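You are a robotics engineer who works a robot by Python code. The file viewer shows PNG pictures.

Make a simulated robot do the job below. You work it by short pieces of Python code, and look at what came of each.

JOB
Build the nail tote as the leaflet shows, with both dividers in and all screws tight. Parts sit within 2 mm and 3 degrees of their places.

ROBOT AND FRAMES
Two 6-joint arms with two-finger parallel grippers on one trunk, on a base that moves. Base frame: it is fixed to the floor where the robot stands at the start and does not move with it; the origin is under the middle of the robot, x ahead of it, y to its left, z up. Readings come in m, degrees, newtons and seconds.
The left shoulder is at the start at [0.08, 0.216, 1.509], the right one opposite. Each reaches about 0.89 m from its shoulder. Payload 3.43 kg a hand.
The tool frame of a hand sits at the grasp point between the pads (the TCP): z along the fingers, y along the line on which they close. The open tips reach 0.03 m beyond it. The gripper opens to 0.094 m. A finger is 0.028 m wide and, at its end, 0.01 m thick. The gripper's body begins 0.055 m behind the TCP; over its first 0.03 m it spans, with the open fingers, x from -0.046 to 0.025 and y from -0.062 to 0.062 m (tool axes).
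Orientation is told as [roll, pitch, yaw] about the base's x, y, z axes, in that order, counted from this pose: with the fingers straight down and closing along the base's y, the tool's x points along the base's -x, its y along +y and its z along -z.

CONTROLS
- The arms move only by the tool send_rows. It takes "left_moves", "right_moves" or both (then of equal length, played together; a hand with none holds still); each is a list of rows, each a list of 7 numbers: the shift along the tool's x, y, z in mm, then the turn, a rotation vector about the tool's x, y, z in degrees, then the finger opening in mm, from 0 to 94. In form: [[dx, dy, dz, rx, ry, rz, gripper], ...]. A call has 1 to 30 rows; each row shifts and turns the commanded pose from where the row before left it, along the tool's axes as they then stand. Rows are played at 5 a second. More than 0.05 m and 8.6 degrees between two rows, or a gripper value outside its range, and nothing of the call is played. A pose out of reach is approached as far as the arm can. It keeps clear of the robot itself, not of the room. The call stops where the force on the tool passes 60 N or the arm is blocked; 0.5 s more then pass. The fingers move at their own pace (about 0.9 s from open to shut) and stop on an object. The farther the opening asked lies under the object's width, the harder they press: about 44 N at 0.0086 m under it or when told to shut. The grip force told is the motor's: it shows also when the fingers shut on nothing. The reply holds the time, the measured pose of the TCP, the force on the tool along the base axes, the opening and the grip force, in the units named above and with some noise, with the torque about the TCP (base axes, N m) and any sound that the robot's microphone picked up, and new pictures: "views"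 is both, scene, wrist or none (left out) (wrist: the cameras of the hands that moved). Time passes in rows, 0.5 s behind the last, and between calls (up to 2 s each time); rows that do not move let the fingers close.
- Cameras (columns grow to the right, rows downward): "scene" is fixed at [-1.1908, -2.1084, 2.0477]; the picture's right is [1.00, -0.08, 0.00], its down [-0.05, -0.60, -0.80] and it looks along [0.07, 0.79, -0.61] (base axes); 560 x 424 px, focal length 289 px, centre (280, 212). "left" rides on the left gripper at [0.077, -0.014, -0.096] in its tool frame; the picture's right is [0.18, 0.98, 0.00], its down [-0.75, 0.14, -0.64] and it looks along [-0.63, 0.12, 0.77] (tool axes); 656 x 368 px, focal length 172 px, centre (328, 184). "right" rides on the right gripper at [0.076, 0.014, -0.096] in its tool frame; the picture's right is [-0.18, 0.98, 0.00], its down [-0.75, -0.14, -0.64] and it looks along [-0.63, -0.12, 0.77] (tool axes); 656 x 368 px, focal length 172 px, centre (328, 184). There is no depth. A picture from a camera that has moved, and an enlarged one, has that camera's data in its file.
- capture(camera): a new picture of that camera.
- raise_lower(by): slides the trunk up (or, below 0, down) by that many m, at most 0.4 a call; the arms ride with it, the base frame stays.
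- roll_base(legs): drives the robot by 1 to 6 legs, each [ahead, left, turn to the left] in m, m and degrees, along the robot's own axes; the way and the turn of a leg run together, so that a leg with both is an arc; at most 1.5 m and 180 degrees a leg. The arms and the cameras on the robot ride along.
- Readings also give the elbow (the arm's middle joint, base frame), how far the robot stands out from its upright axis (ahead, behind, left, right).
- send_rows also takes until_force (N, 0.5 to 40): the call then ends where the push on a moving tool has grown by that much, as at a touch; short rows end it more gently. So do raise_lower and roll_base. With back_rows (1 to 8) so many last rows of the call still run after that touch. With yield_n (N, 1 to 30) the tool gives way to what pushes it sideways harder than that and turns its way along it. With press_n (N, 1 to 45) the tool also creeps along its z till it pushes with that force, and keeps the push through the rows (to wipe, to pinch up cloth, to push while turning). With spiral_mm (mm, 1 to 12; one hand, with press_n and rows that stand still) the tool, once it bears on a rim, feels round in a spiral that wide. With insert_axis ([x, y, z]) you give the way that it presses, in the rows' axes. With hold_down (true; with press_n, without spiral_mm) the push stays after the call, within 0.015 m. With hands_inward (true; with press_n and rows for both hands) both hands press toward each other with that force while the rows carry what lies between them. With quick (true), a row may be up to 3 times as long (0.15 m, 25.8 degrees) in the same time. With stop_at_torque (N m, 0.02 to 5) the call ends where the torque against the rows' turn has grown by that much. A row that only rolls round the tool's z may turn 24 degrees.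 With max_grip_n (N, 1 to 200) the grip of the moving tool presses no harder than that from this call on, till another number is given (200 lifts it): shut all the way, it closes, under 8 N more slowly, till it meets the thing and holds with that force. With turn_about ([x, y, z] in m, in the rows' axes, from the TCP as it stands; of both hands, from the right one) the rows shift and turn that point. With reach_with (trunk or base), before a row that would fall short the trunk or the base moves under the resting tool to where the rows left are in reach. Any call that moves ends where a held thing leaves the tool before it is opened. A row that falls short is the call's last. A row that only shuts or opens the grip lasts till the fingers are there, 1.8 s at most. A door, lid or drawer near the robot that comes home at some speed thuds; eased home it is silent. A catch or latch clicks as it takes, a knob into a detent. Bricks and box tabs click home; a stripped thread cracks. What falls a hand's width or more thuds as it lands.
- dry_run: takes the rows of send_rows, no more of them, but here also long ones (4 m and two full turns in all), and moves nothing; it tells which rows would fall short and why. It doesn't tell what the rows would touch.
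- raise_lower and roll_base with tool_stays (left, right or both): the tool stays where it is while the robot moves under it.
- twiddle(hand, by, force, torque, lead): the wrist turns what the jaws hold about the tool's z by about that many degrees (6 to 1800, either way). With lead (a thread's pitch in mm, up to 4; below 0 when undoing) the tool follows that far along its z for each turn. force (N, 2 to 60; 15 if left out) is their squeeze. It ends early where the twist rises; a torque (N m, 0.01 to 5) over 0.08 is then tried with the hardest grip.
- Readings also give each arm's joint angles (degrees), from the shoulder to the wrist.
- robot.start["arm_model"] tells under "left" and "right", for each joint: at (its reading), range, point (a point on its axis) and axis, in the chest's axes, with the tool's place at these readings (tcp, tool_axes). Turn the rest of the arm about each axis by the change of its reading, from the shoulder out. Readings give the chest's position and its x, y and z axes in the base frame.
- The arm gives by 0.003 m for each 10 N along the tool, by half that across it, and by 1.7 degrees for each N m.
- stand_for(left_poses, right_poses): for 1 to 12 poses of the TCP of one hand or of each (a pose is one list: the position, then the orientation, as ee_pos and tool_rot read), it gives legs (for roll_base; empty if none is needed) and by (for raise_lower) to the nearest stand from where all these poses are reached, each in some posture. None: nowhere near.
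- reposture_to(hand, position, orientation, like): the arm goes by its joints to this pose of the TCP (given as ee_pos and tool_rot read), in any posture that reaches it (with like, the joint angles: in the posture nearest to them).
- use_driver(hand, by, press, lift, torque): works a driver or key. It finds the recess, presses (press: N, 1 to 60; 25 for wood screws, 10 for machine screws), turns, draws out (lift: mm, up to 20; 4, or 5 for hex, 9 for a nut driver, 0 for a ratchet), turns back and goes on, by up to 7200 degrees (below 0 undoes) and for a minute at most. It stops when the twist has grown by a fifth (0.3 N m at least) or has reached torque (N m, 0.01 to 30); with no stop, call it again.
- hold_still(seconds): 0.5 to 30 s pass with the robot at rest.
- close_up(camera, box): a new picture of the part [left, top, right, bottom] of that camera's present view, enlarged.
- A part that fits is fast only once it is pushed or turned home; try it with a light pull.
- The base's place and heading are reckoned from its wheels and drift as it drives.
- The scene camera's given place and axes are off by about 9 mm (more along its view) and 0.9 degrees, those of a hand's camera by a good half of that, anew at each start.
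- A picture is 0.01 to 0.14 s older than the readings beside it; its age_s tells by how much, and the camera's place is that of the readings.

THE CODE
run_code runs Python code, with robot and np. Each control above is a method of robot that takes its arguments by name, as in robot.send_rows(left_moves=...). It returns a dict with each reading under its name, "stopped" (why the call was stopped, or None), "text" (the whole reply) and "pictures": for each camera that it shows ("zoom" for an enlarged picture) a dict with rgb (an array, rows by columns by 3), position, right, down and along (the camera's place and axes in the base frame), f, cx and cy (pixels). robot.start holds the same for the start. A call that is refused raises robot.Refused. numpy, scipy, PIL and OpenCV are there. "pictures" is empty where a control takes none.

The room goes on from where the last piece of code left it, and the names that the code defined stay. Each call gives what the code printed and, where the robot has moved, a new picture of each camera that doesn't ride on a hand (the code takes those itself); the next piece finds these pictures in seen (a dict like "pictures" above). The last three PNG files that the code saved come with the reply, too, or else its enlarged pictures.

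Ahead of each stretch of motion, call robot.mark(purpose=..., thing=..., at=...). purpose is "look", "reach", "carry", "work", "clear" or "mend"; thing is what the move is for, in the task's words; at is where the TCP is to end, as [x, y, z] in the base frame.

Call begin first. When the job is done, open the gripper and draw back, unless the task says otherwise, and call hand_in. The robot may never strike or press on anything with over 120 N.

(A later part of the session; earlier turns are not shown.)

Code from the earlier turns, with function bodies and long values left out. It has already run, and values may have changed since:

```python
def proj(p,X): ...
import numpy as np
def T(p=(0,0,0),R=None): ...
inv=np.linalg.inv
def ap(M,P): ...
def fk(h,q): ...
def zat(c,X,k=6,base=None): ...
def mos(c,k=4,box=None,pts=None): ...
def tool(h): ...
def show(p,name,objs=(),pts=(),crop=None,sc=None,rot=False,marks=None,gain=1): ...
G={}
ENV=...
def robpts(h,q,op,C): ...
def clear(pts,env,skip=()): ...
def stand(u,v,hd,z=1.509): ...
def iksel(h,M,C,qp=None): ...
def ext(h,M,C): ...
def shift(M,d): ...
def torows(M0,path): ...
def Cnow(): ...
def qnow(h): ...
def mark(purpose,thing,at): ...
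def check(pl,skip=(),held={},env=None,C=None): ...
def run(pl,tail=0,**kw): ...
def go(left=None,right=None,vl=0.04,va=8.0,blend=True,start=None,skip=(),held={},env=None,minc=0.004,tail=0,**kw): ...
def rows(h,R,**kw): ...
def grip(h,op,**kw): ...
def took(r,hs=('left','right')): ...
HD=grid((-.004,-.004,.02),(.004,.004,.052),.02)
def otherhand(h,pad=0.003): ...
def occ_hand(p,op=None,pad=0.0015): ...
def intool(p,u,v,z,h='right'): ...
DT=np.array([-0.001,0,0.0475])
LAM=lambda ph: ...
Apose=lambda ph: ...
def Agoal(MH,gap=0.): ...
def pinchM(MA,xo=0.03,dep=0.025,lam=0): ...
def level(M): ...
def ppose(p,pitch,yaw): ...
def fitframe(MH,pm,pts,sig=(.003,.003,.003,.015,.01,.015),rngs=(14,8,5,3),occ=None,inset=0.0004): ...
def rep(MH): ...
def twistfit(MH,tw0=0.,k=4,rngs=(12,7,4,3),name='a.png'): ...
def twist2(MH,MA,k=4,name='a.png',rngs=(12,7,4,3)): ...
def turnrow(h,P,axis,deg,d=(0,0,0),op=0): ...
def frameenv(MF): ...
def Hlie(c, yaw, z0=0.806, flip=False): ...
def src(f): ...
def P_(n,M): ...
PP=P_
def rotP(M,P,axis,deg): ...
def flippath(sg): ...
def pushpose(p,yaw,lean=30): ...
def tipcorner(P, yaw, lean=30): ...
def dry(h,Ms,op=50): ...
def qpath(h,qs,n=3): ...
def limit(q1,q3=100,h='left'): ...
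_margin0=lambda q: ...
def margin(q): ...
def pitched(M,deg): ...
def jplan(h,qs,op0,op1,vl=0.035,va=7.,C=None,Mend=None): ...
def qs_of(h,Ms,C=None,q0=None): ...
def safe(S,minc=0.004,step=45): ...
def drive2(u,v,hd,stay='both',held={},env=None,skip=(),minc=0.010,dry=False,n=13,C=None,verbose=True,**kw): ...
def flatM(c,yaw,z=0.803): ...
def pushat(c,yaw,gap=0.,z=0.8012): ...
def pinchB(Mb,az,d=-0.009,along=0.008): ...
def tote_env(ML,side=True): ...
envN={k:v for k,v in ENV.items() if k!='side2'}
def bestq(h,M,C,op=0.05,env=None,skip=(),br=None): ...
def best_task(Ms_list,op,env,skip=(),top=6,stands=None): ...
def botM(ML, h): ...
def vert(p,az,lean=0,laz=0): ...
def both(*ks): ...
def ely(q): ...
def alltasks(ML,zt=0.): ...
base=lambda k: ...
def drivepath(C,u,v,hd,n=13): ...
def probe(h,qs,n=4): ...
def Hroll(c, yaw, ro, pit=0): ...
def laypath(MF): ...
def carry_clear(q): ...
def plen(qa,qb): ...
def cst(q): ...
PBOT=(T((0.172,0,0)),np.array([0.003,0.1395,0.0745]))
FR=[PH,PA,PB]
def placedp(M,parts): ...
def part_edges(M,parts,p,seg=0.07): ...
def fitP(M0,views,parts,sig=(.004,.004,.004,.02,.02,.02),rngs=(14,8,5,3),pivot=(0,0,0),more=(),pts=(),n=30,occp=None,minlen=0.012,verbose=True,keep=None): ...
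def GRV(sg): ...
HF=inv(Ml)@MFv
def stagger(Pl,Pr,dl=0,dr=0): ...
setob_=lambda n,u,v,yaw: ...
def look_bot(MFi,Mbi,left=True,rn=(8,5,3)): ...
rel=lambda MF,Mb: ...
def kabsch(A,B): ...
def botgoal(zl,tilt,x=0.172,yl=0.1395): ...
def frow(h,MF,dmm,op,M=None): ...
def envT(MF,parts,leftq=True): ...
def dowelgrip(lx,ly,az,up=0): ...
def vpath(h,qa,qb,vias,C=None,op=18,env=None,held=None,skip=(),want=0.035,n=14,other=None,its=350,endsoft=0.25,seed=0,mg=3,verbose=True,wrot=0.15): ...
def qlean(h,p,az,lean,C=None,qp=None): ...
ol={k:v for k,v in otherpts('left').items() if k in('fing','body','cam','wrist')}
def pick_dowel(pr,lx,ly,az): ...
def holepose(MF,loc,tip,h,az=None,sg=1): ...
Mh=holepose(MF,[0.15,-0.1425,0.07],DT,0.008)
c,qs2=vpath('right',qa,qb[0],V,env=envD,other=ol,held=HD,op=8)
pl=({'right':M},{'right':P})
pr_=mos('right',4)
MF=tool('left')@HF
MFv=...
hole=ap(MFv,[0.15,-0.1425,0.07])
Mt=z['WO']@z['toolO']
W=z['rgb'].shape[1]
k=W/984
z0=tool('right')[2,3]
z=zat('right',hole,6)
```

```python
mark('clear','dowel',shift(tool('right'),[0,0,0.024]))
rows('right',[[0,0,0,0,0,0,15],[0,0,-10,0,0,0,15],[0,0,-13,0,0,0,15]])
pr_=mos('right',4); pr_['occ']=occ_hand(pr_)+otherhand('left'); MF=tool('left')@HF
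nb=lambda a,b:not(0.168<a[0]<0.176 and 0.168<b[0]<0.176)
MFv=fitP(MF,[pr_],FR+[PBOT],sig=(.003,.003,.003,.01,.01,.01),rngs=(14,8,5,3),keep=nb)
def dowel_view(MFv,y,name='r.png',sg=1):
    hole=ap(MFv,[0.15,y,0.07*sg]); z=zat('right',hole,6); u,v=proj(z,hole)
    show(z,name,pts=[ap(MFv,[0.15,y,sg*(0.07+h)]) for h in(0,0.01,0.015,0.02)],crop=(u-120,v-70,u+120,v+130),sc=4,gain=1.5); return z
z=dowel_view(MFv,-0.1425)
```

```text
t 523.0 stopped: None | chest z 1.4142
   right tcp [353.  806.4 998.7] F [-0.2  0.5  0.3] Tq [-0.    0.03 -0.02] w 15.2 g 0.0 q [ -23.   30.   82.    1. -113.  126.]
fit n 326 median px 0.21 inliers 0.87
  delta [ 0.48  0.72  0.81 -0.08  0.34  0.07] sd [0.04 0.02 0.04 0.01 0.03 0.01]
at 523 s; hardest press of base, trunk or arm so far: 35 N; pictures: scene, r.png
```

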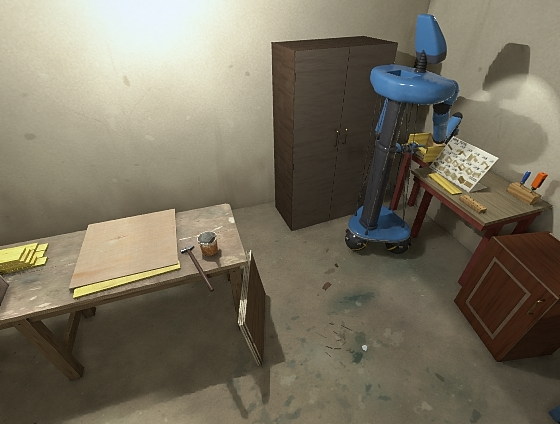

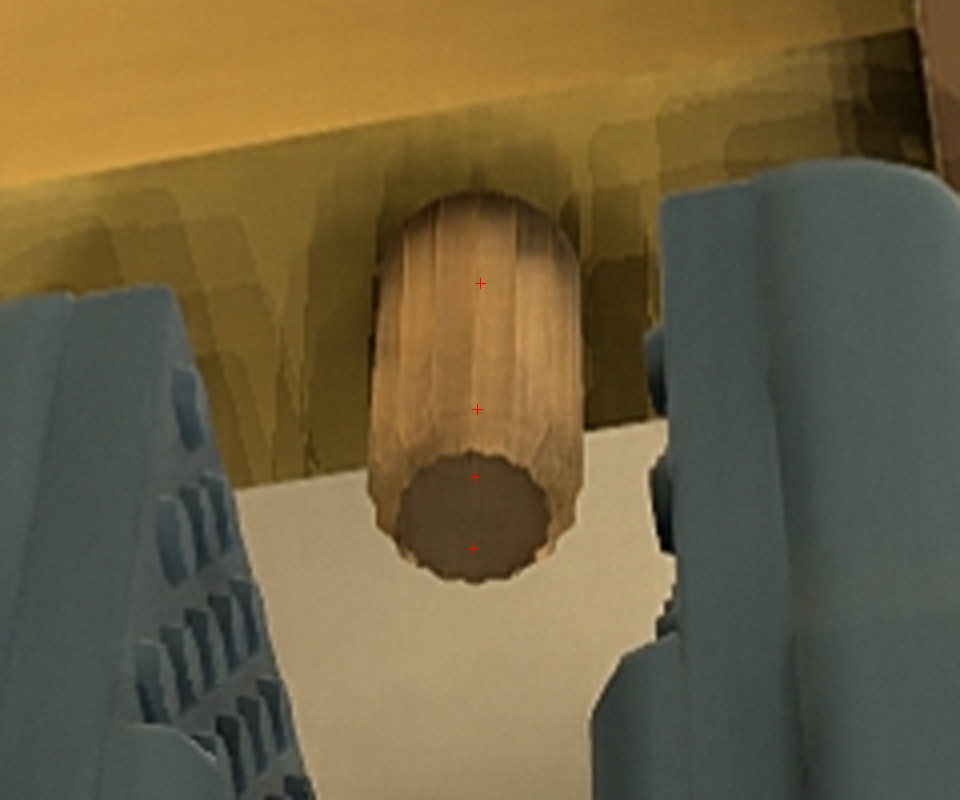

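```python
def tip_press(MFv,y,sg=1,F=45,n=14):
    Mt=tool('right'); t=ap(inv(Mt),ap(MFv,[0.15,y,sg*0.088])); print('top in tool',np.round(t*1000,1))
    mark('work','dowel',ap(MFv,[0.15,y,sg*0.11]))
    rows('right',[[np.clip(t[0]*1000,-2,2),-7.5+np.clip(t[1]*1000,-1.5,1.5),0,0,0,0,6],[0,0,2,0,0,0,6]])
    z0=tool('right')[2,3]
    rows('right',[[0,0,0,0,0,0,6]]*n,press_n=F); print('moved',(z0-tool('right')[2,3])*1000); took(G['r'],['left'])
tip_press(MFv,-0.1425)
MFp=tool('left')@HF; PP('MF',MFp); print('tip height over edge',ap(inv(MFp),ap(tool('right'),[0,0.008,0.03]))*1000)
z=zat('right',ap(MFv,[0.15,-0.1425,0.07]),6); show(z,'r.png',sc=1.5,gain=1.5)
```

```text
top in tool [ 0.7 -0.6 33.5]
t 523.8 stopped: None | chest z 1.4143
   right tcp [345.1 807.3 995.2] F [-0.4 -0.4  0.1] Tq [-0.01  0.01 -0.02] w 6.3 g 0.1 q [ -24.   29.   83.    1. -113.  127.]
t 526.8 stopped: None | chest z 1.4153
   right tcp [346.6 808.5 985.4] F [-0.7 -4.3 43.8] Tq [-0.19 -0.25  0.1 ] w 6.2 g 0.0 q [ -24.   28.   82.    0. -110.  126.]
moved 9.834545463233258
t 526.8 stopped: None | chest z 1.4153
   left tcp [234.8 965.8 879.1] F [ 6.4 -1.7 -3.8] Tq [0.04 0.54 0.26] w 22.0 g 43.8 q [ -5. -20.  82. -17.  27. -75.]
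MF p [220.7 968.9 879.7] x [ 0.992 -0.128 -0.018] y [ 0.128  0.992 -0.   ] z [ 0.018 -0.002  1.   ]
tip height over edge [ 152.3468 -142.8533   78.4338]
at 527 s; hardest press of base, trunk or arm so far: 35 N; pictures: scene, r.png
```

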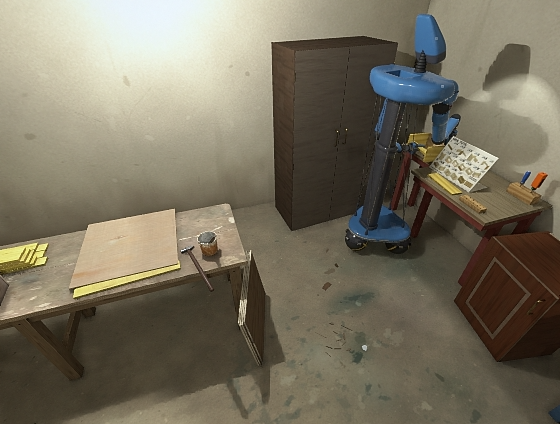

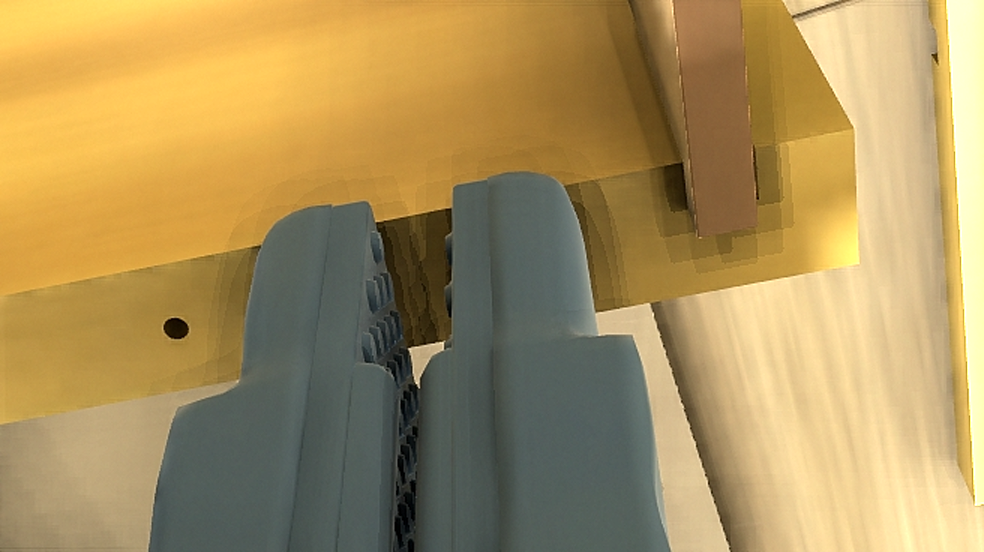

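```python
mark('clear','dowel',shift(tool('right'),[0,0,0.014]))
rows('right',[[0,0,-14,0,0,0,6],[0,0,-14,0,0,0,10],[0,5,-8,0,0,0,18]])
pr_=mos('right',4); pr_['occ']=occ_hand(pr_)+otherhand('left'); MF=tool('left')@HF; PP('MF',MF)
MFv=fitP(MF,[pr_],FR+[PBOT],sig=(.003,.003,.003,.01,.01,.01),rngs=(14,8,5,3),keep=nb); z=dowel_view(MFv,-0.1425)
```

```text
t 528.0 stopped: None | chest z 1.414
   right tcp [350.  806.3 998.6] F [ 0.2 -0.2 -0.7] Tq [-0.01  0.04  0.01] w 18.1 g 0.1 q [ -23.   29.   83.    1. -113.  126.]
MF p [221.1 969.  878.8] x [ 0.991 -0.135 -0.005] y [ 0.135  0.991 -0.   ] z [ 0.005 -0.001  1.   ]
fit n 323 median px 0.20 inliers 0.86
  delta [-0.62 -0.33 -0.47 -0.21  0.36  0.31] sd [0.04 0.03 0.05 0.01 0.03 0.01]
at 528 s; hardest press of base, trunk or arm so far: 35 N; pictures: scene, r.png
```

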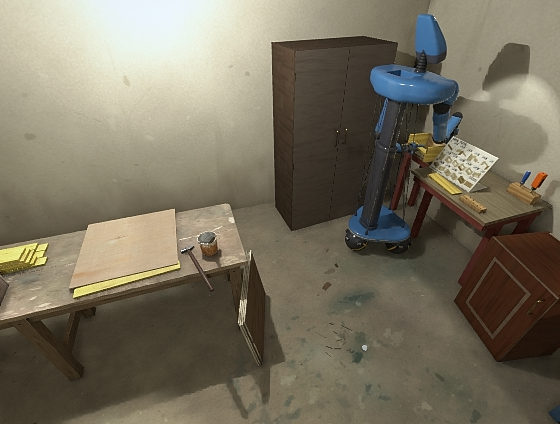

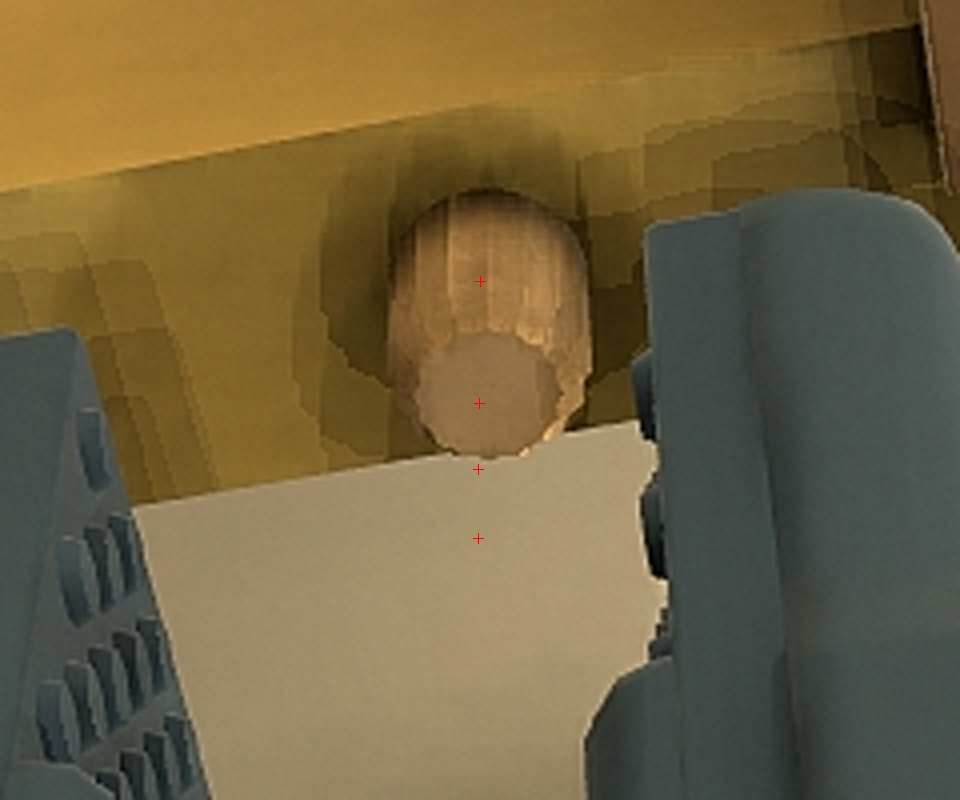

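```python
MF=tool('left')@HF; C=Cnow()
PDW=[(T((0.15,s*0.1425,0.075)),np.array([0.004,0.004,0.005])) for s in(-1,1)]
envD=envT(MF,FR+[PBOT]+PDW[:1])
Md=dowelgrip(0.015,0.015,100,0.024); qb=bestq('right',Md,C,0.018,envD,br=-1); print(qb)
c,qs3=vpath('right',iksel('right',tool('right'),C,qnow('right')),qb[0],[qs2[9],qs2[5]],env=envD,other=ol,op=18)
pj=jplan('right',qs3,18,18,vl=0.045,va=8); S=check(pj,env=envD)
print([(clear(robpts('right',q,0.018,C),envD)) for q in S['right']['qs']])
print(robot.dry_run(right_moves=torows(pj[0]['right'],pj[1]['right'])[:30])['text'])
S1=(-0.19,0.848,22); C1_=stand(*S1,1.415)
Mh2=holepose(MF,[0.15,0.1425,0.07],DT,0.02,az=60); print(bestq('right',Mh2,C1_,0.008,envD,br=-1),ext('right',holepose(MF,[0.15,0.1425,0.07],DT,-0.015),C1_))
print(bestq('left',tool('left'),C1_,0.02,envN,br=1))
```

```text
(array([  68.235 ,    8.2698,   94.3203,    0.033 , -102.5936,   16.6624]), 12.406444566978692, (0.009, ('fing', 'rack')))
vpath cost 0.962 ends 0.011 0.009
right 20 rows; margin 2.7 (0, array([ -26.,   27.,   88.,   -0., -112.,  127.])) max step 13 ext 0.540 clear (0.009, ('fing', 'rack'), 19) end q [  68.    8.   94.    0. -103.   17.]
   arms apart (0.122, ('body', 'fing'), 2)
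[(0.0162, ('fing', 't4')), (0.0364, ('fing', 't1')), (0.0474, ('fing', 't1')), (0.0437, ('body', 'leaf')), (0.0347, ('fing', 'leaf')), (0.0411, ('fing', 'leaf')), (0.0536, ('fing', 'leaf')), (0.0641, ('fing', 'leaf')), (0.0692, ('fing', 'leaf')), (0.0653, ('fing', 'leaf')), (0.0561, ('fing', 'leaf')), (0.0465, ('fing', 'leaf')), (0.0393, ('fing', 'leaf')), (0.0357, ('fing', 'leaf')), (0.0363, ('fing', 'leaf')), (0.0414, ('fing', 'leaf')), (0.0331, ('fing', 'rack')), (0.0184, ('fing', 'rack')), (0.0118, ('fing', 'rack')), (0.009, ('fing', 'rack'))]
every row is in reach
(array([ -22.0519,   43.5408,   60.7473,    0.226 , -104.467 ,  164.1077]), 7.892272363867704, (0.0335, ('fing', 't3'))) 0.6359403228896102
(array([ -42.2603,   -9.8879,   74.0087,   27.3569,   28.1943, -114.3805]), 11.739651237874739, (0.0523, ('fing', 'b2')))
at 528 s; hardest press of base, trunk or arm so far: 35 N; pictures: scene
```

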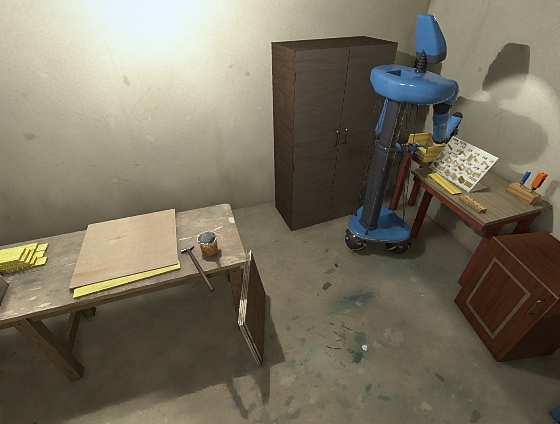

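```python
mark('reach','dowel',dowelgrip(0.015,0.015,100)); run(pj)
pr_=mos('right',4); pr_['occ']=occ_hand(pr_)
Mg_,Mt=pick_dowel(pr_,0.015,0.015,100); show(pr_,'l.png',objs=['rack','side1'])
```

```text
t 532.5 stopped: None | chest z 1.4141
   right tcp [ 80.3 196.6 891.2] F [ 0.3  0.  -0.5] Tq [ 0.02 -0.01  0.03] w 18.1 g 0.0 q [  68.    8.   94.    0. -103.   17.]
fit n 67 median px 0.15 inliers 0.88
rack [ 66.17 183.1  816.25   0.     0.     0.22] moved [1.27 1.29 0.32 0.72] sd [0.04 0.01 0.03 0.1 ]
top in tool [ 1.3  1.1 45.4]
at 532 s; hardest press of base, trunk or arm so far: 35 N; pictures: scene, r.png, l.png
```

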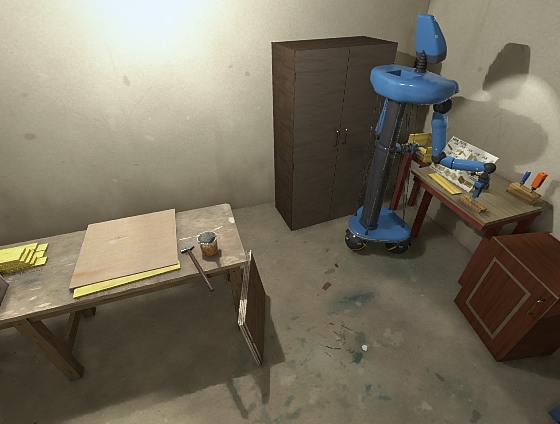

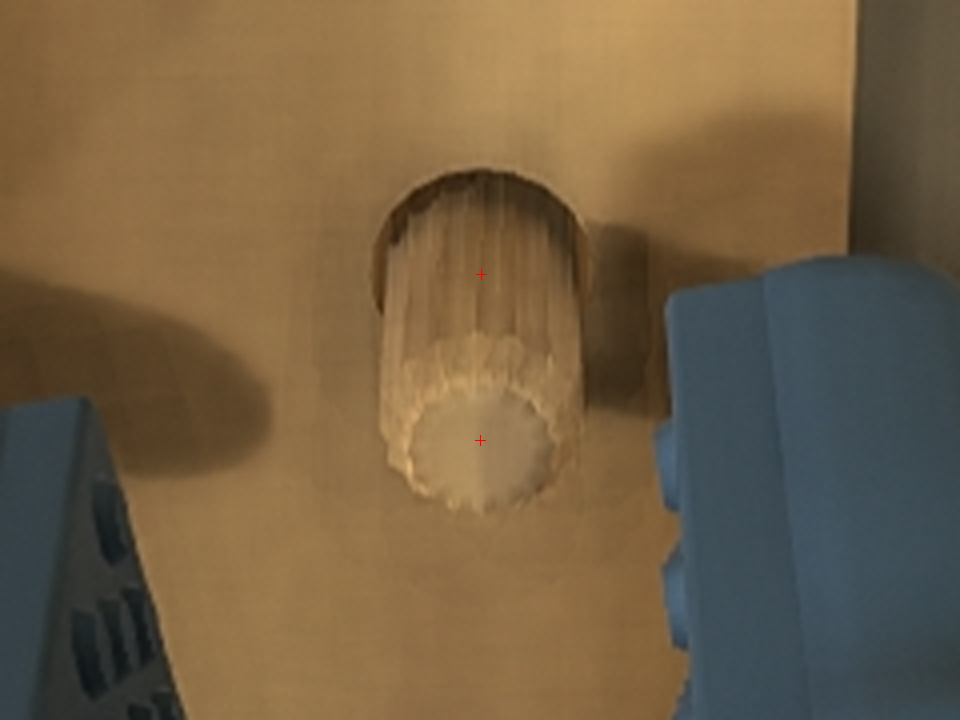

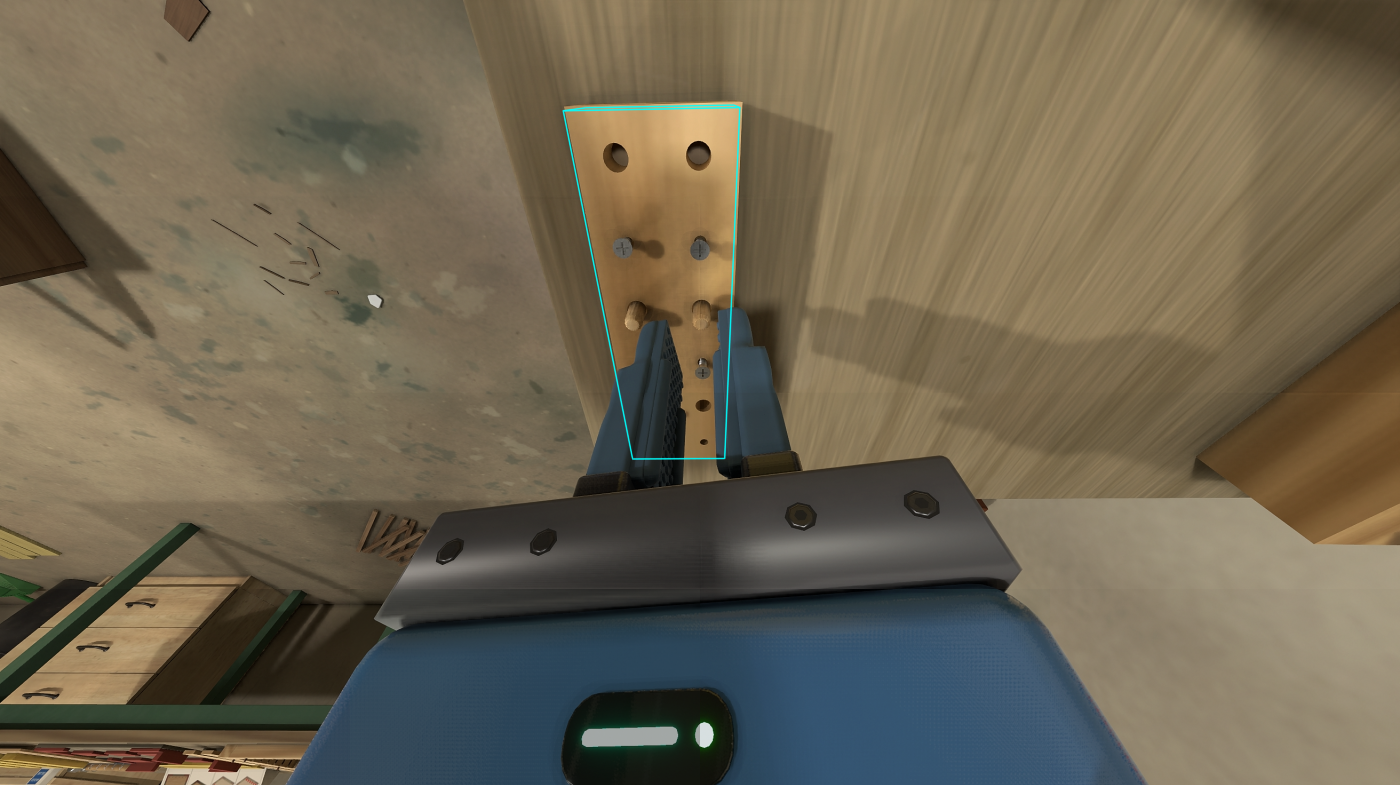

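```python
go(right=[shift(Mg_,[0,0,0.012]),Mg_],vl=0.012,start={'right':Mt},skip=('rack',),blend=False)
grip('right',0)
z=zat('right',ap(tool('right'),[0,0,0.025]),6); show(z,'l.png',pts=[ap(tool('right'),[0,0,0.020])],sc=1.5)
MF=tool('left')@HF; C=Cnow(); envD=envT(MF,FR+[PBOT]+PDW[:1])
Mh2=holepose(MF,[0.15,0.1425,0.07],DT,0.035); qt=bestq('right',Mh2,C1_,0.008,envD,br=-1)[0]; print(np.round(qt))
for Ct in drivepath(C,*S1,n=6): M_=Ct@fk('right',qt)[3]; print(np.round(M_[:3,3],3),clear({**robpts('right',qt,0.008,Ct),'held':(ap(M_,HD),0)},envD))
M=tool('right'); Mu=shift(M,[0,0,0.03]); qa=iksel('right',Mu,C,qnow('right'))
c,qs4=vpath('right',qa,qt,[qs2[5],qs2[11]],env=envD,other=ol,held=HD,op=8)
pj=jplan('right',qs4,0,0,vl=0.045,va=8); P=[(shift(M,[0,0,0.006]),0),(shift(M,[0,0,0.018]),0),(Mu,0)]+pj[1]['right']
pl=({'right':M},{'right':P}); S=check(pl,env=envD,held={'right':HD},skip=('rack',))
print([(np.round(M_[:3,3],2).tolist(),clear({**robpts('right',q,0.008,C),'held':(ap(M_,HD),0)},envD)[0]) for q,(M_,_) in zip(S['right']['qs'],P)])
print(robot.dry_run(right_moves=torows(M,P)[:30])['text'])
```

```text
right 4 rows; margin 12.7 (0, array([  68.,    8.,   94.,    0., -102.,   17.])) max step 2 ext 0.532 clear (0.0357, ('fing', 'b1'), 3) end q [ 68.   8.  91.   0. -99.  17.]
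   arms apart (0.3152, ('upper', 'upper'), 0)
t 533.5 stopped: None | chest z 1.4141
   right tcp [ 79.6 199.2 864.8] F [-0.4 -0.1  0. ] Tq [-0.   -0.01  0.03] w 18.1 g 0.0 q [ 68.   8.  90.   0. -98.  17.]
t 534.3 stopped: None | chest z 1.4141
   right tcp [ 79.5 199.  865.5] F [-0.4 -0.4  0.6] Tq [-0.05 -0.01  0.  ] w 6.3 g 44.1 q [ 68.   8.  90.   0. -98.  17.]
[ -22.   44.   63.    0. -107.  142.]
[0.425 0.829 1.03 ] (0.0478, ('held', 't3'))
[0.424 0.882 1.03 ] (0.0414, ('held', 't3'))
[0.42  0.935 1.03 ] (0.0334, ('held', 't3'))
[0.413 0.987 1.03 ] (0.0265, ('held', 't3'))
[0.403 1.039 1.03 ] (0.0252, ('held', 't3'))
[0.39 1.09 1.03] (0.0292, ('held', 't3'))
vpath cost 1.153 ends -0.006 0.048
right 25 rows; margin 3.0 (11, array([  29.,  -16.,  137.,   24., -110.,   89.])) max step 14 ext 0.619 clear (0.0195, ('held', 'b1'), 0) end q [ -22.   44.   63.    0. -107.  142.]
   arms apart (0.1572, ('fing', 'held'), 20)
[([0.08, 0.2, 0.87], -0.0215), ([0.08, 0.2, 0.88], -0.0185), ([0.08, 0.2, 0.9], -0.0065), ([0.09, 0.22, 0.9], -0.0034), ([0.12, 0.25, 0.91], 0.0157), ([0.14, 0.29, 0.92], 0.0419), ([0.15, 0.33, 0.93], 0.0427), ([0.16, 0.37, 0.94], 0.0369), ([0.17, 0.41, 0.95], 0.0358), ([0.17, 0.45, 0.97], 0.0395), ([0.17, 0.49, 0.98], 0.0474), ([0.17, 0.53, 1.0], 0.059), ([0.16, 0.57, 1.02], 0.0732), ([0.15, 0.61, 1.03], 0.0864), ([0.16, 0.65, 1.04], 0.0875), ([0.18, 0.68, 1.04], 0.0702), ([0.21, 0.72, 1.05], 0.0472), ([0.23, 0.75, 1.05], 0.0329), ([0.26, 0.79, 1.05], 0.0303), ([0.28, 0.82, 1.06], 0.0314), ([0.31, 0.86, 1.06], 0.063), ([0.34, 0.88, 1.06], 0.0649), ([0.38, 0.87, 1.05], 0.0482), ([0.41, 0.85, 1.04], 0.0438), ([0.42, 0.83, 1.03], 0.0475)]
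every row is in reach
at 534 s; hardest press of base, trunk or arm so far: 35 N; pictures: scene, l.png
```

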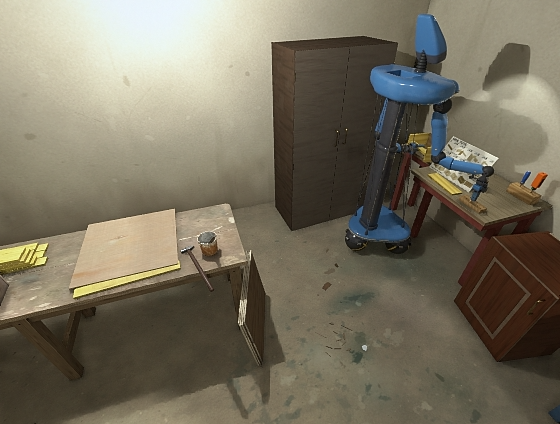

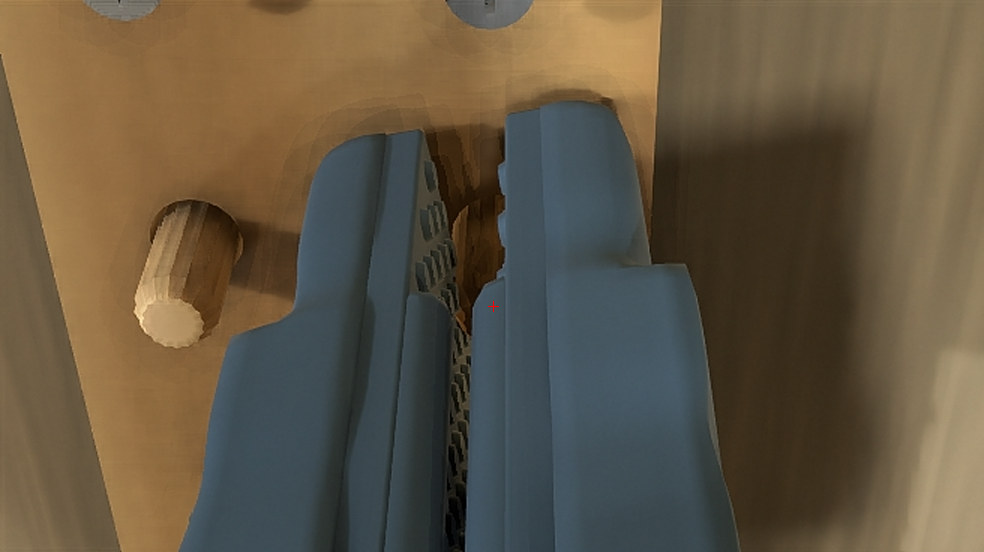

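```python
qs5=qs4[:12].copy(); print(np.round(ap(C,fk('right',qs5[-1])[3][:3,3]),3))
pj=jplan('right',qs5,0,0,vl=0.045,va=8); PJ=[(shift(M_,[0,0,0.007*max(0,1-i/4)]),o) for i,(M_,o) in enumerate(pj[1]['right'])]
P=[(shift(M,[0,0,0.006]),0),(shift(M,[0,0,0.019]),0),(shift(M,[0,0,0.034]),0)]+PJ
pl=({'right':M},{'right':P}); S=check(pl,env=envD,held={'right':HD},skip=('rack',)); assert safe(S,0.015)
mark('carry','dowel',Mh2); run(pl)
drive2(*S1,'left',held={'right':HD},env=envD,skip=('t0',))
MF=tool('left')@HF; PP('MF',MF)
pr_=mos('right',4); pr_['occ']=occ_hand(pr_)+otherhand('left'); show(pr_,'r.png',objs=placedp(MF,FR)+['div1','div2','side2','bench2',ENV['ward']])
```

```text
[0.349 0.881 1.063]
right 22 rows; margin 3.1 (11, array([  27.,  -16.,  138.,   25., -110.,   91.])) max step 11 ext 0.527 clear (0.0195, ('held', 'b1'), 0) end q [ -30.   30.   92.    0. -108.  141.]
   arms apart (0.1584, ('body', 'held'), 18)
t 539.2 stopped: None | chest z 1.4141
   right tcp [ 351.4  881.9 1063. ] F [1.2 0.9 0.5] Tq [ 0.    0.01 -0.02] w 6.3 g 43.6 q [ -30.   30.   92.    0. -108.  141.]
drive leg [0.028 0.075] 17.1 worst (0.0448, ('wheel', 'ward'), np.float64(1.0)) margin (11.8, 'left', np.float64(1.0), array([ -42.,  -10.,   74.,   27.,   28., -114.])) ext 0.589 apart (0.1322, ('body', 'fore')) {'left': array([ -42.,  -10.,   74.,   27.,   28., -114.]), 'right': array([ -30.,   30.,   92.,    0., -108.,  141.])}
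t 542.1 stopped: None | chest z 1.4148
   left tcp [235.4 963.7 877.8] F [-0.2  0.  -3.2] Tq [ 0.04 -0.01 -0.09] w 22.0 g 44.2 q [ -42.  -10.   74.   27.   28. -114.]
   right tcp [ 304.  1118.  1061.3] F [0.4 0.1 0.4] Tq [-0.02 -0.02  0.03] w 6.3 g 43.9 q [ -30.   30.   92.    0. -108.  141.]
   base now [-189.64  849.22 1414.8    -0.01    0.02   21.9 ]
MF p [221.3 967.1 878.3] x [ 0.99  -0.141 -0.008] y [ 0.141  0.99  -0.002] z [0.008 0.001 1.   ]
at 542 s; hardest press of base, trunk or arm so far: 35 N; pictures: scene, r.png
```

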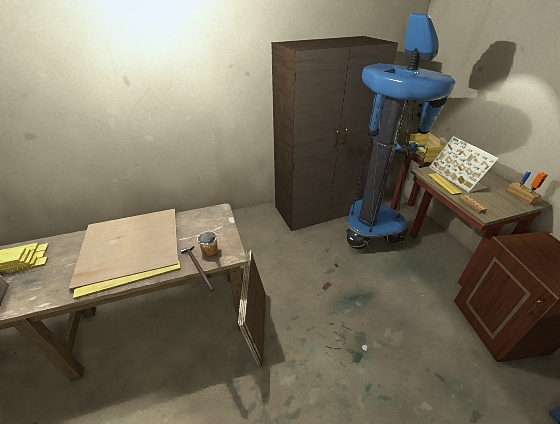

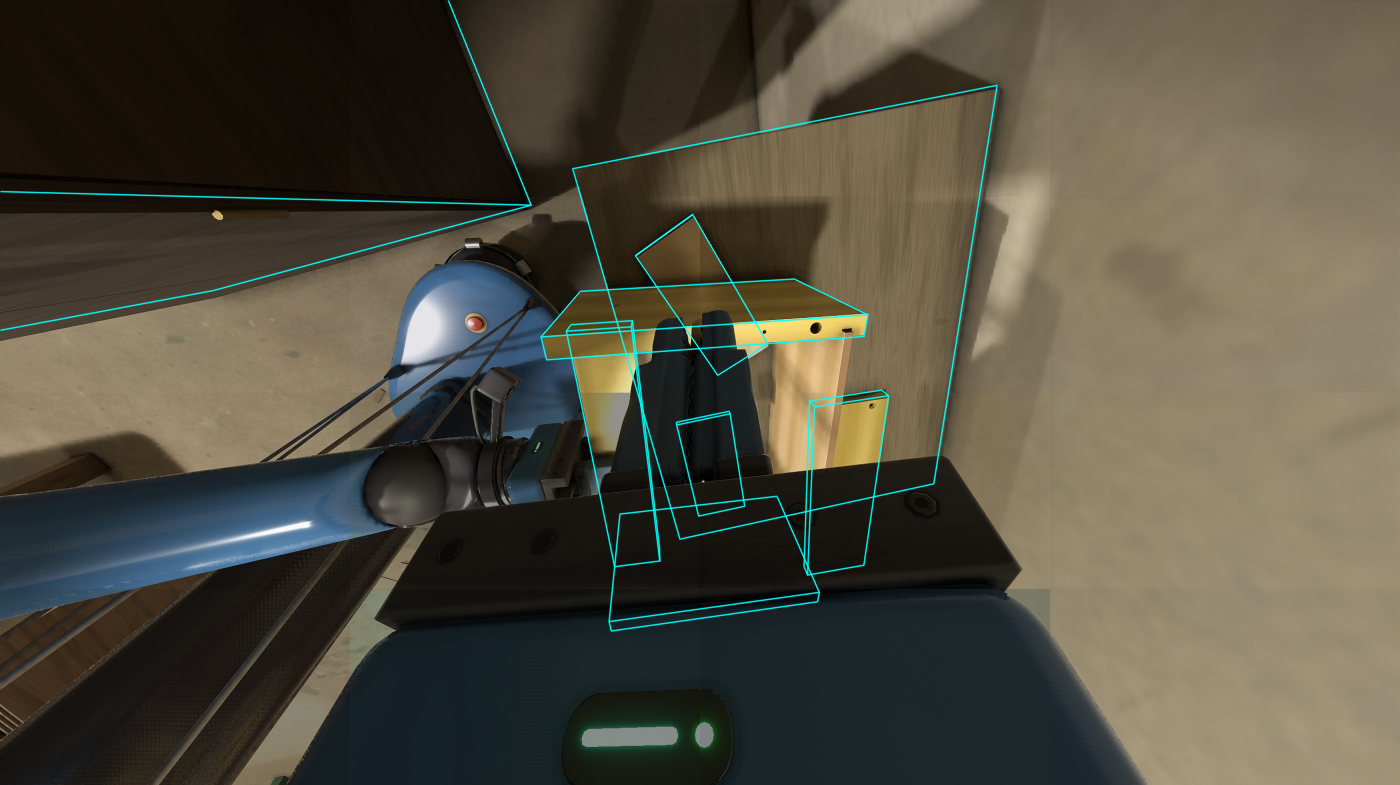

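```python
MFv=fitP(MF,[pr_],FR+[PBOT],sig=(.003,.003,.003,.01,.01,.01),rngs=(10,6,4,3),keep=nb)
DT=np.array([0.0003,0,0.050])
Mh=holepose(MFv,[0.15,0.1425,0.07],DT,0.006); envD=envT(MF,FR+[PBOT]+PDW[:1])
mark('carry','dowel',Mh)
go(right=[shift(Mh,[-0.012,0.004,0.02]),Mh],vl=0.03,va=6,held={'right':HD},env=envD,minc=0.002,start={'right':pr_['WO']@pr_['toolO']})
def look_hole(y,sg=1,parts=None):
    global pr_,MFv,z
    pr_=mos('right',4); pr_['occ']=occ_hand(pr_)+otherhand('left'); MF=tool('left')@HF
    MFv=fitP(MF,[pr_],parts or FR+[PBOT],sig=(.003,.003,.003,.01,.01,.01),rngs=(14,8,5,3),keep=nb); show(pr_,'l.png',objs=placedp(MFv,FR))
    hole=ap(MFv,[0.15,y,0.07*sg]); z=zat('right',hole,6); Mt=z['WO']@z['toolO']; u,v=proj(z,hole)
    ring=[hole+MFv[:3,:3]@[0.004*np.cos(a),0.004*np.sin(a),0] for a in np.arange(0,6.2,np.pi/4)]
    show(z,'r.png',pts=ring+[ap(Mt,DT+[0.003,0,0])],crop=(u-120,v-70,u+120,v+130),sc=4,gain=1.6); t=ap(inv(Mt),hole)*1000
    print('hole in tool',np.round(t,1),'axis',np.round(np.degrees(Mt[:3,:3].T@MFv[:3,2])[:2],2)); return t
t=look_hole(0.1425)
```

```text
fit n 259 median px 0.12 inliers 0.96
  delta [ 0.65  0.03 -0.78 -0.12 -0.02  0.12] sd [0.03 0.04 0.12 0.02 0.04 0.02] 
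right 5 rows; margin 6.5 (1, array([ -27.,   35.,   81.,    0., -109.,  142.])) max step 9 ext 0.628 clear (0.003, ('held', 't2'), 4) end q [ -22.   43.   59.    0. -103.  142.]
   arms apart (0.1334, ('body', 'fore'), 0)
t 544.0 stopped: None | chest z 1.4148
   right tcp [ 390.1 1086.4 1000.7] F [0.2 0.4 0.6] Tq [0.   0.01 0.  ] w 6.3 g 43.6 q [ -22.   43.   60.    0. -103.  142.]
fit n 339 median px 0.09 inliers 0.82
  delta [-0.36 -0.69 -1.15 -0.12  0.16  0.3 ] sd [0.04 0.02 0.06 0.01 0.03 0.01] 
hole in tool [ 0.9  0.7 54.8] axis [ 0.03 -0.24]
at 544 s; hardest press of base, trunk or arm so far: 35 N; pictures: scene, l.png, r.png
```

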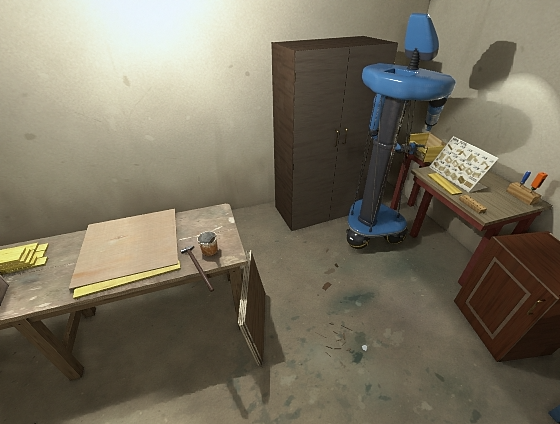

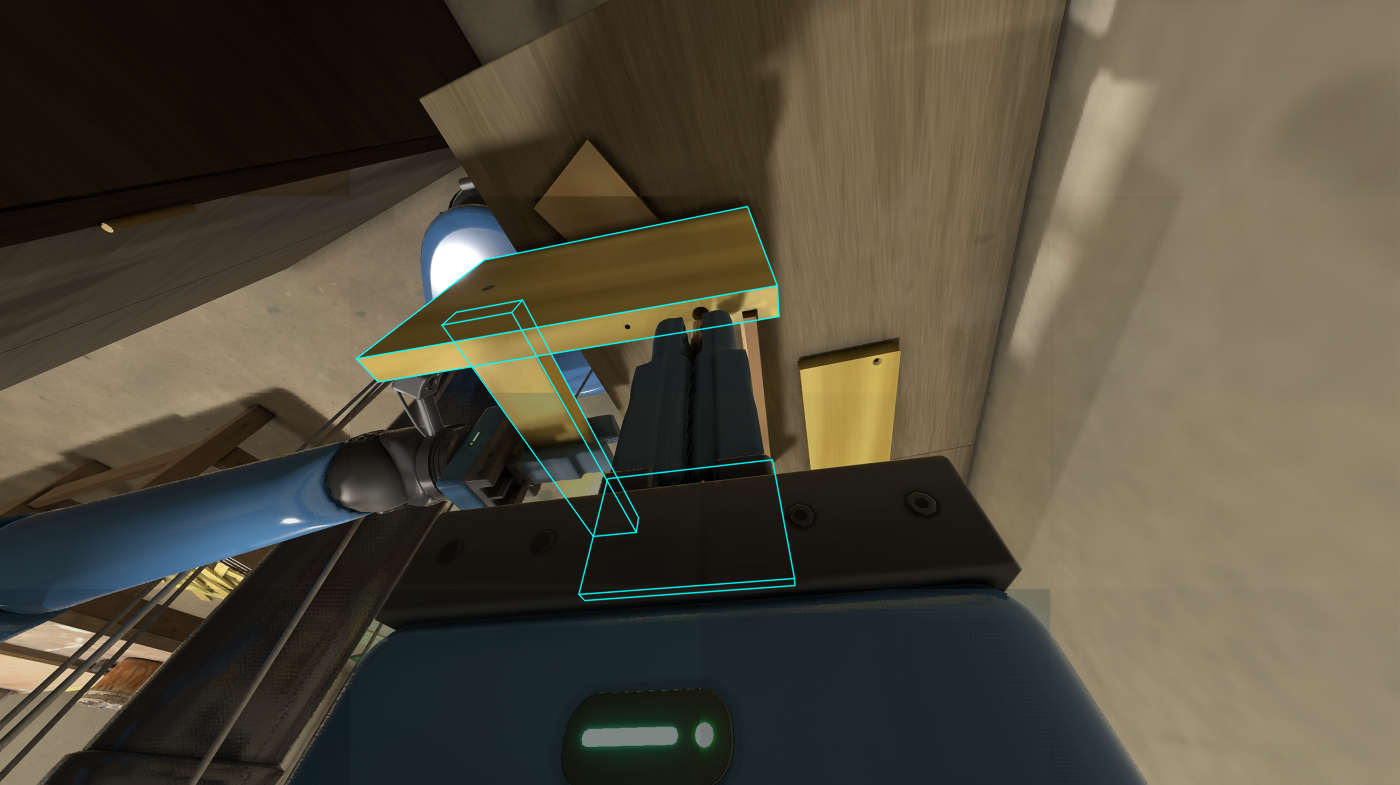

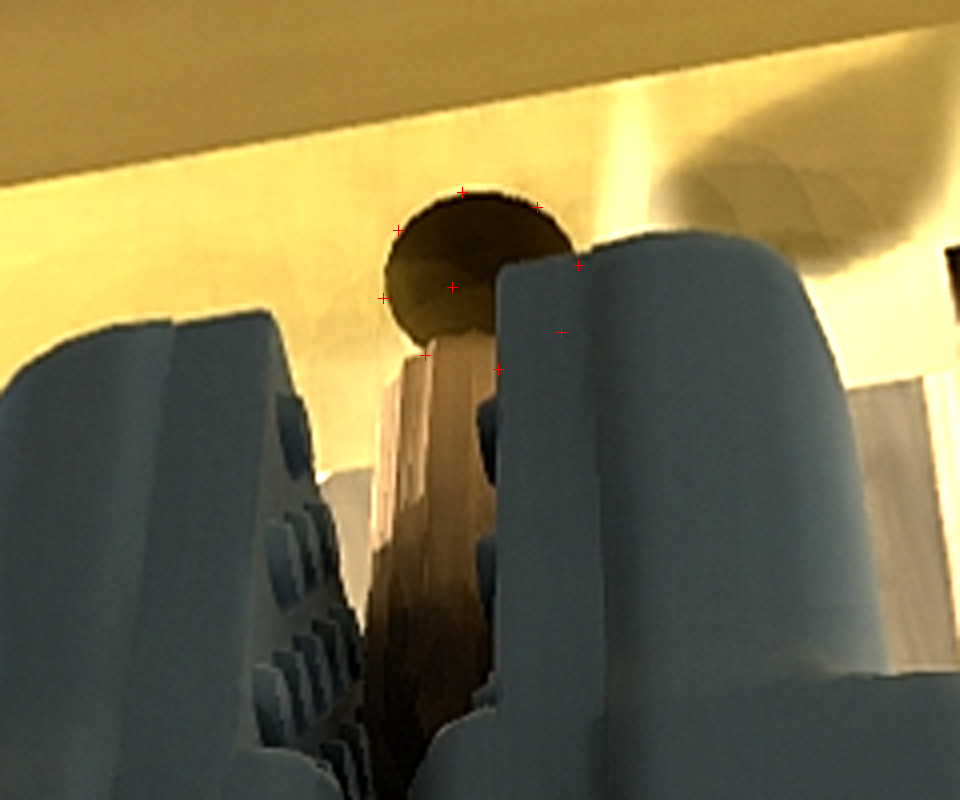

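```python
mark('work','dowel',shift(Mh,[0,0,-0.016]))
rows('right',[[2.3,0.6,2.5,0,0,0,0]])
t=look_hole(0.1425)
```

```text
t 544.4 stopped: None | chest z 1.4148
   right tcp [ 391.9 1089.   999.5] F [0.1 0.1 0. ] Tq [-0.04 -0.02 -0.01] w 6.3 g 43.4 q [ -22.   43.   58.    0. -102.  142.]
fit n 329 median px 0.08 inliers 0.82
  delta [ 0.36 -0.31 -1.12 -0.1   0.17  0.22] sd [0.04 0.02 0.06 0.01 0.03 0.01] 
hole in tool [-1.8  0.1 53.4] axis [ 0.03 -0.24]
at 544 s; hardest press of base, trunk or arm so far: 35 N; pictures: scene, l.png, r.png
```

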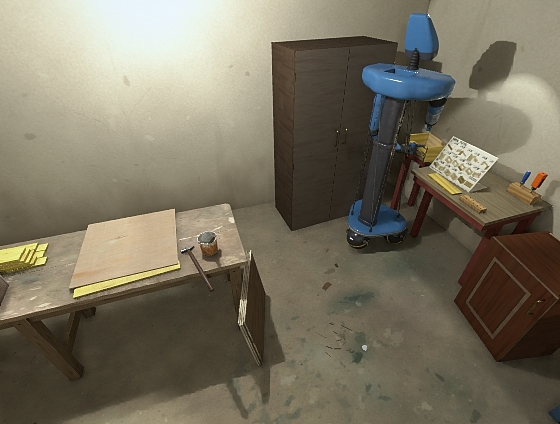

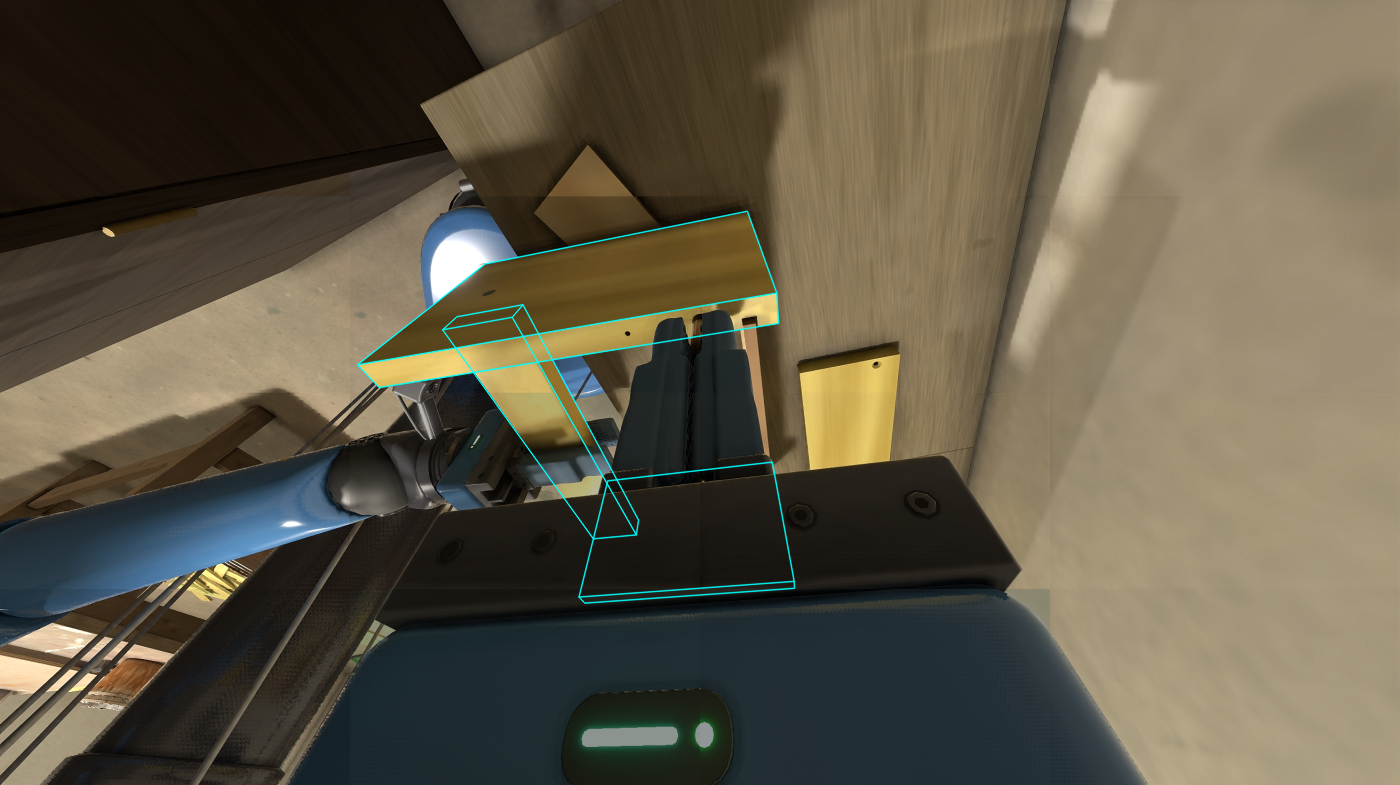

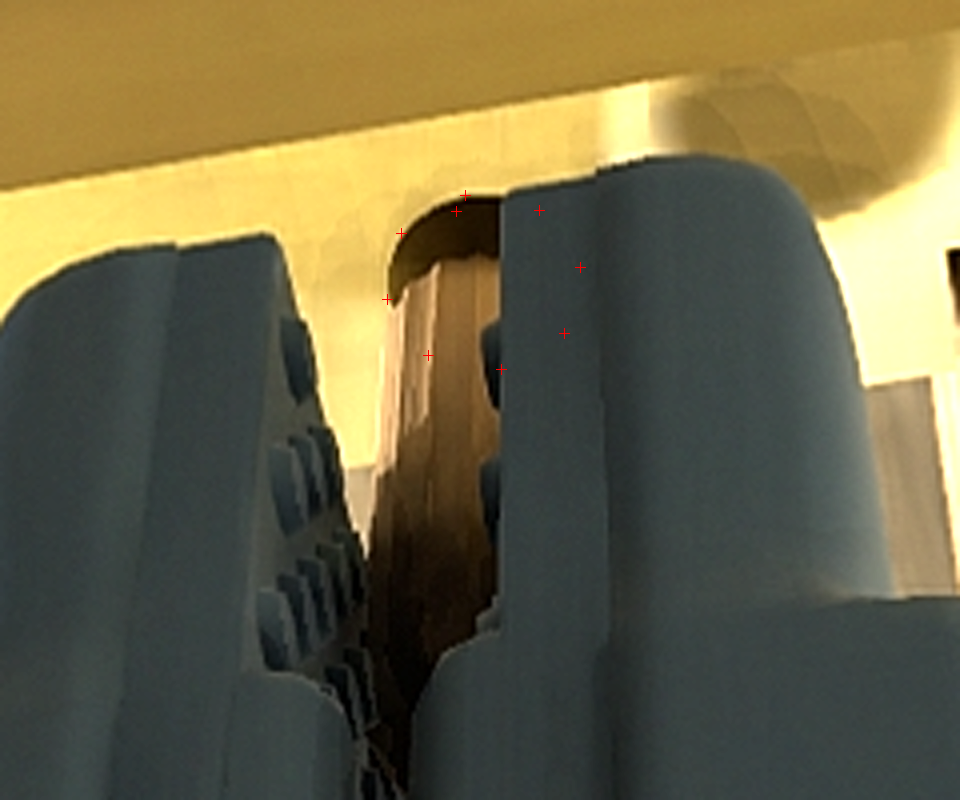

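```python
z0=tool('right')[2,3]
rows('right',[[0,0,3,0,0,0,0]]*2+[[0,0,4,0,0,0,0]]*4,until_force=20)
print('moved',(z0-tool('right')[2,3])*1000); took(G['r'],['left']); t=look_hole(0.1425)
```

```text
t 546.1 stopped: None | chest z 1.4158
   right tcp [ 391.2 1089.5  985.8] F [-1.9 -4.1 16.6] Tq [-0.12  0.11  0.02] w 6.3 g 44.1 q [-22.  43.  56.   0. -99. 142.]
moved 13.649299284648976
t 546.1 stopped: None | chest z 1.4158
   left tcp [236.7 963.8 878.1] F [ 5.3  3.8 -4.6] Tq [0.03 0.35 0.02] w 22.0 g 43.6 q [ -42.  -10.   74.   27.   28. -114.]
fit n 319 median px 0.08 inliers 0.80
  delta [-0.95  0.57 -0.72 -0.14  0.12  0.14] sd [0.04 0.02 0.06 0.01 0.03 0.02] 
hole in tool [-1.1 -0.1 40.2] axis [0.23 0.22]
at 546 s; hardest press of base, trunk or arm so far: 35 N; pictures: scene, l.png, r.png
```

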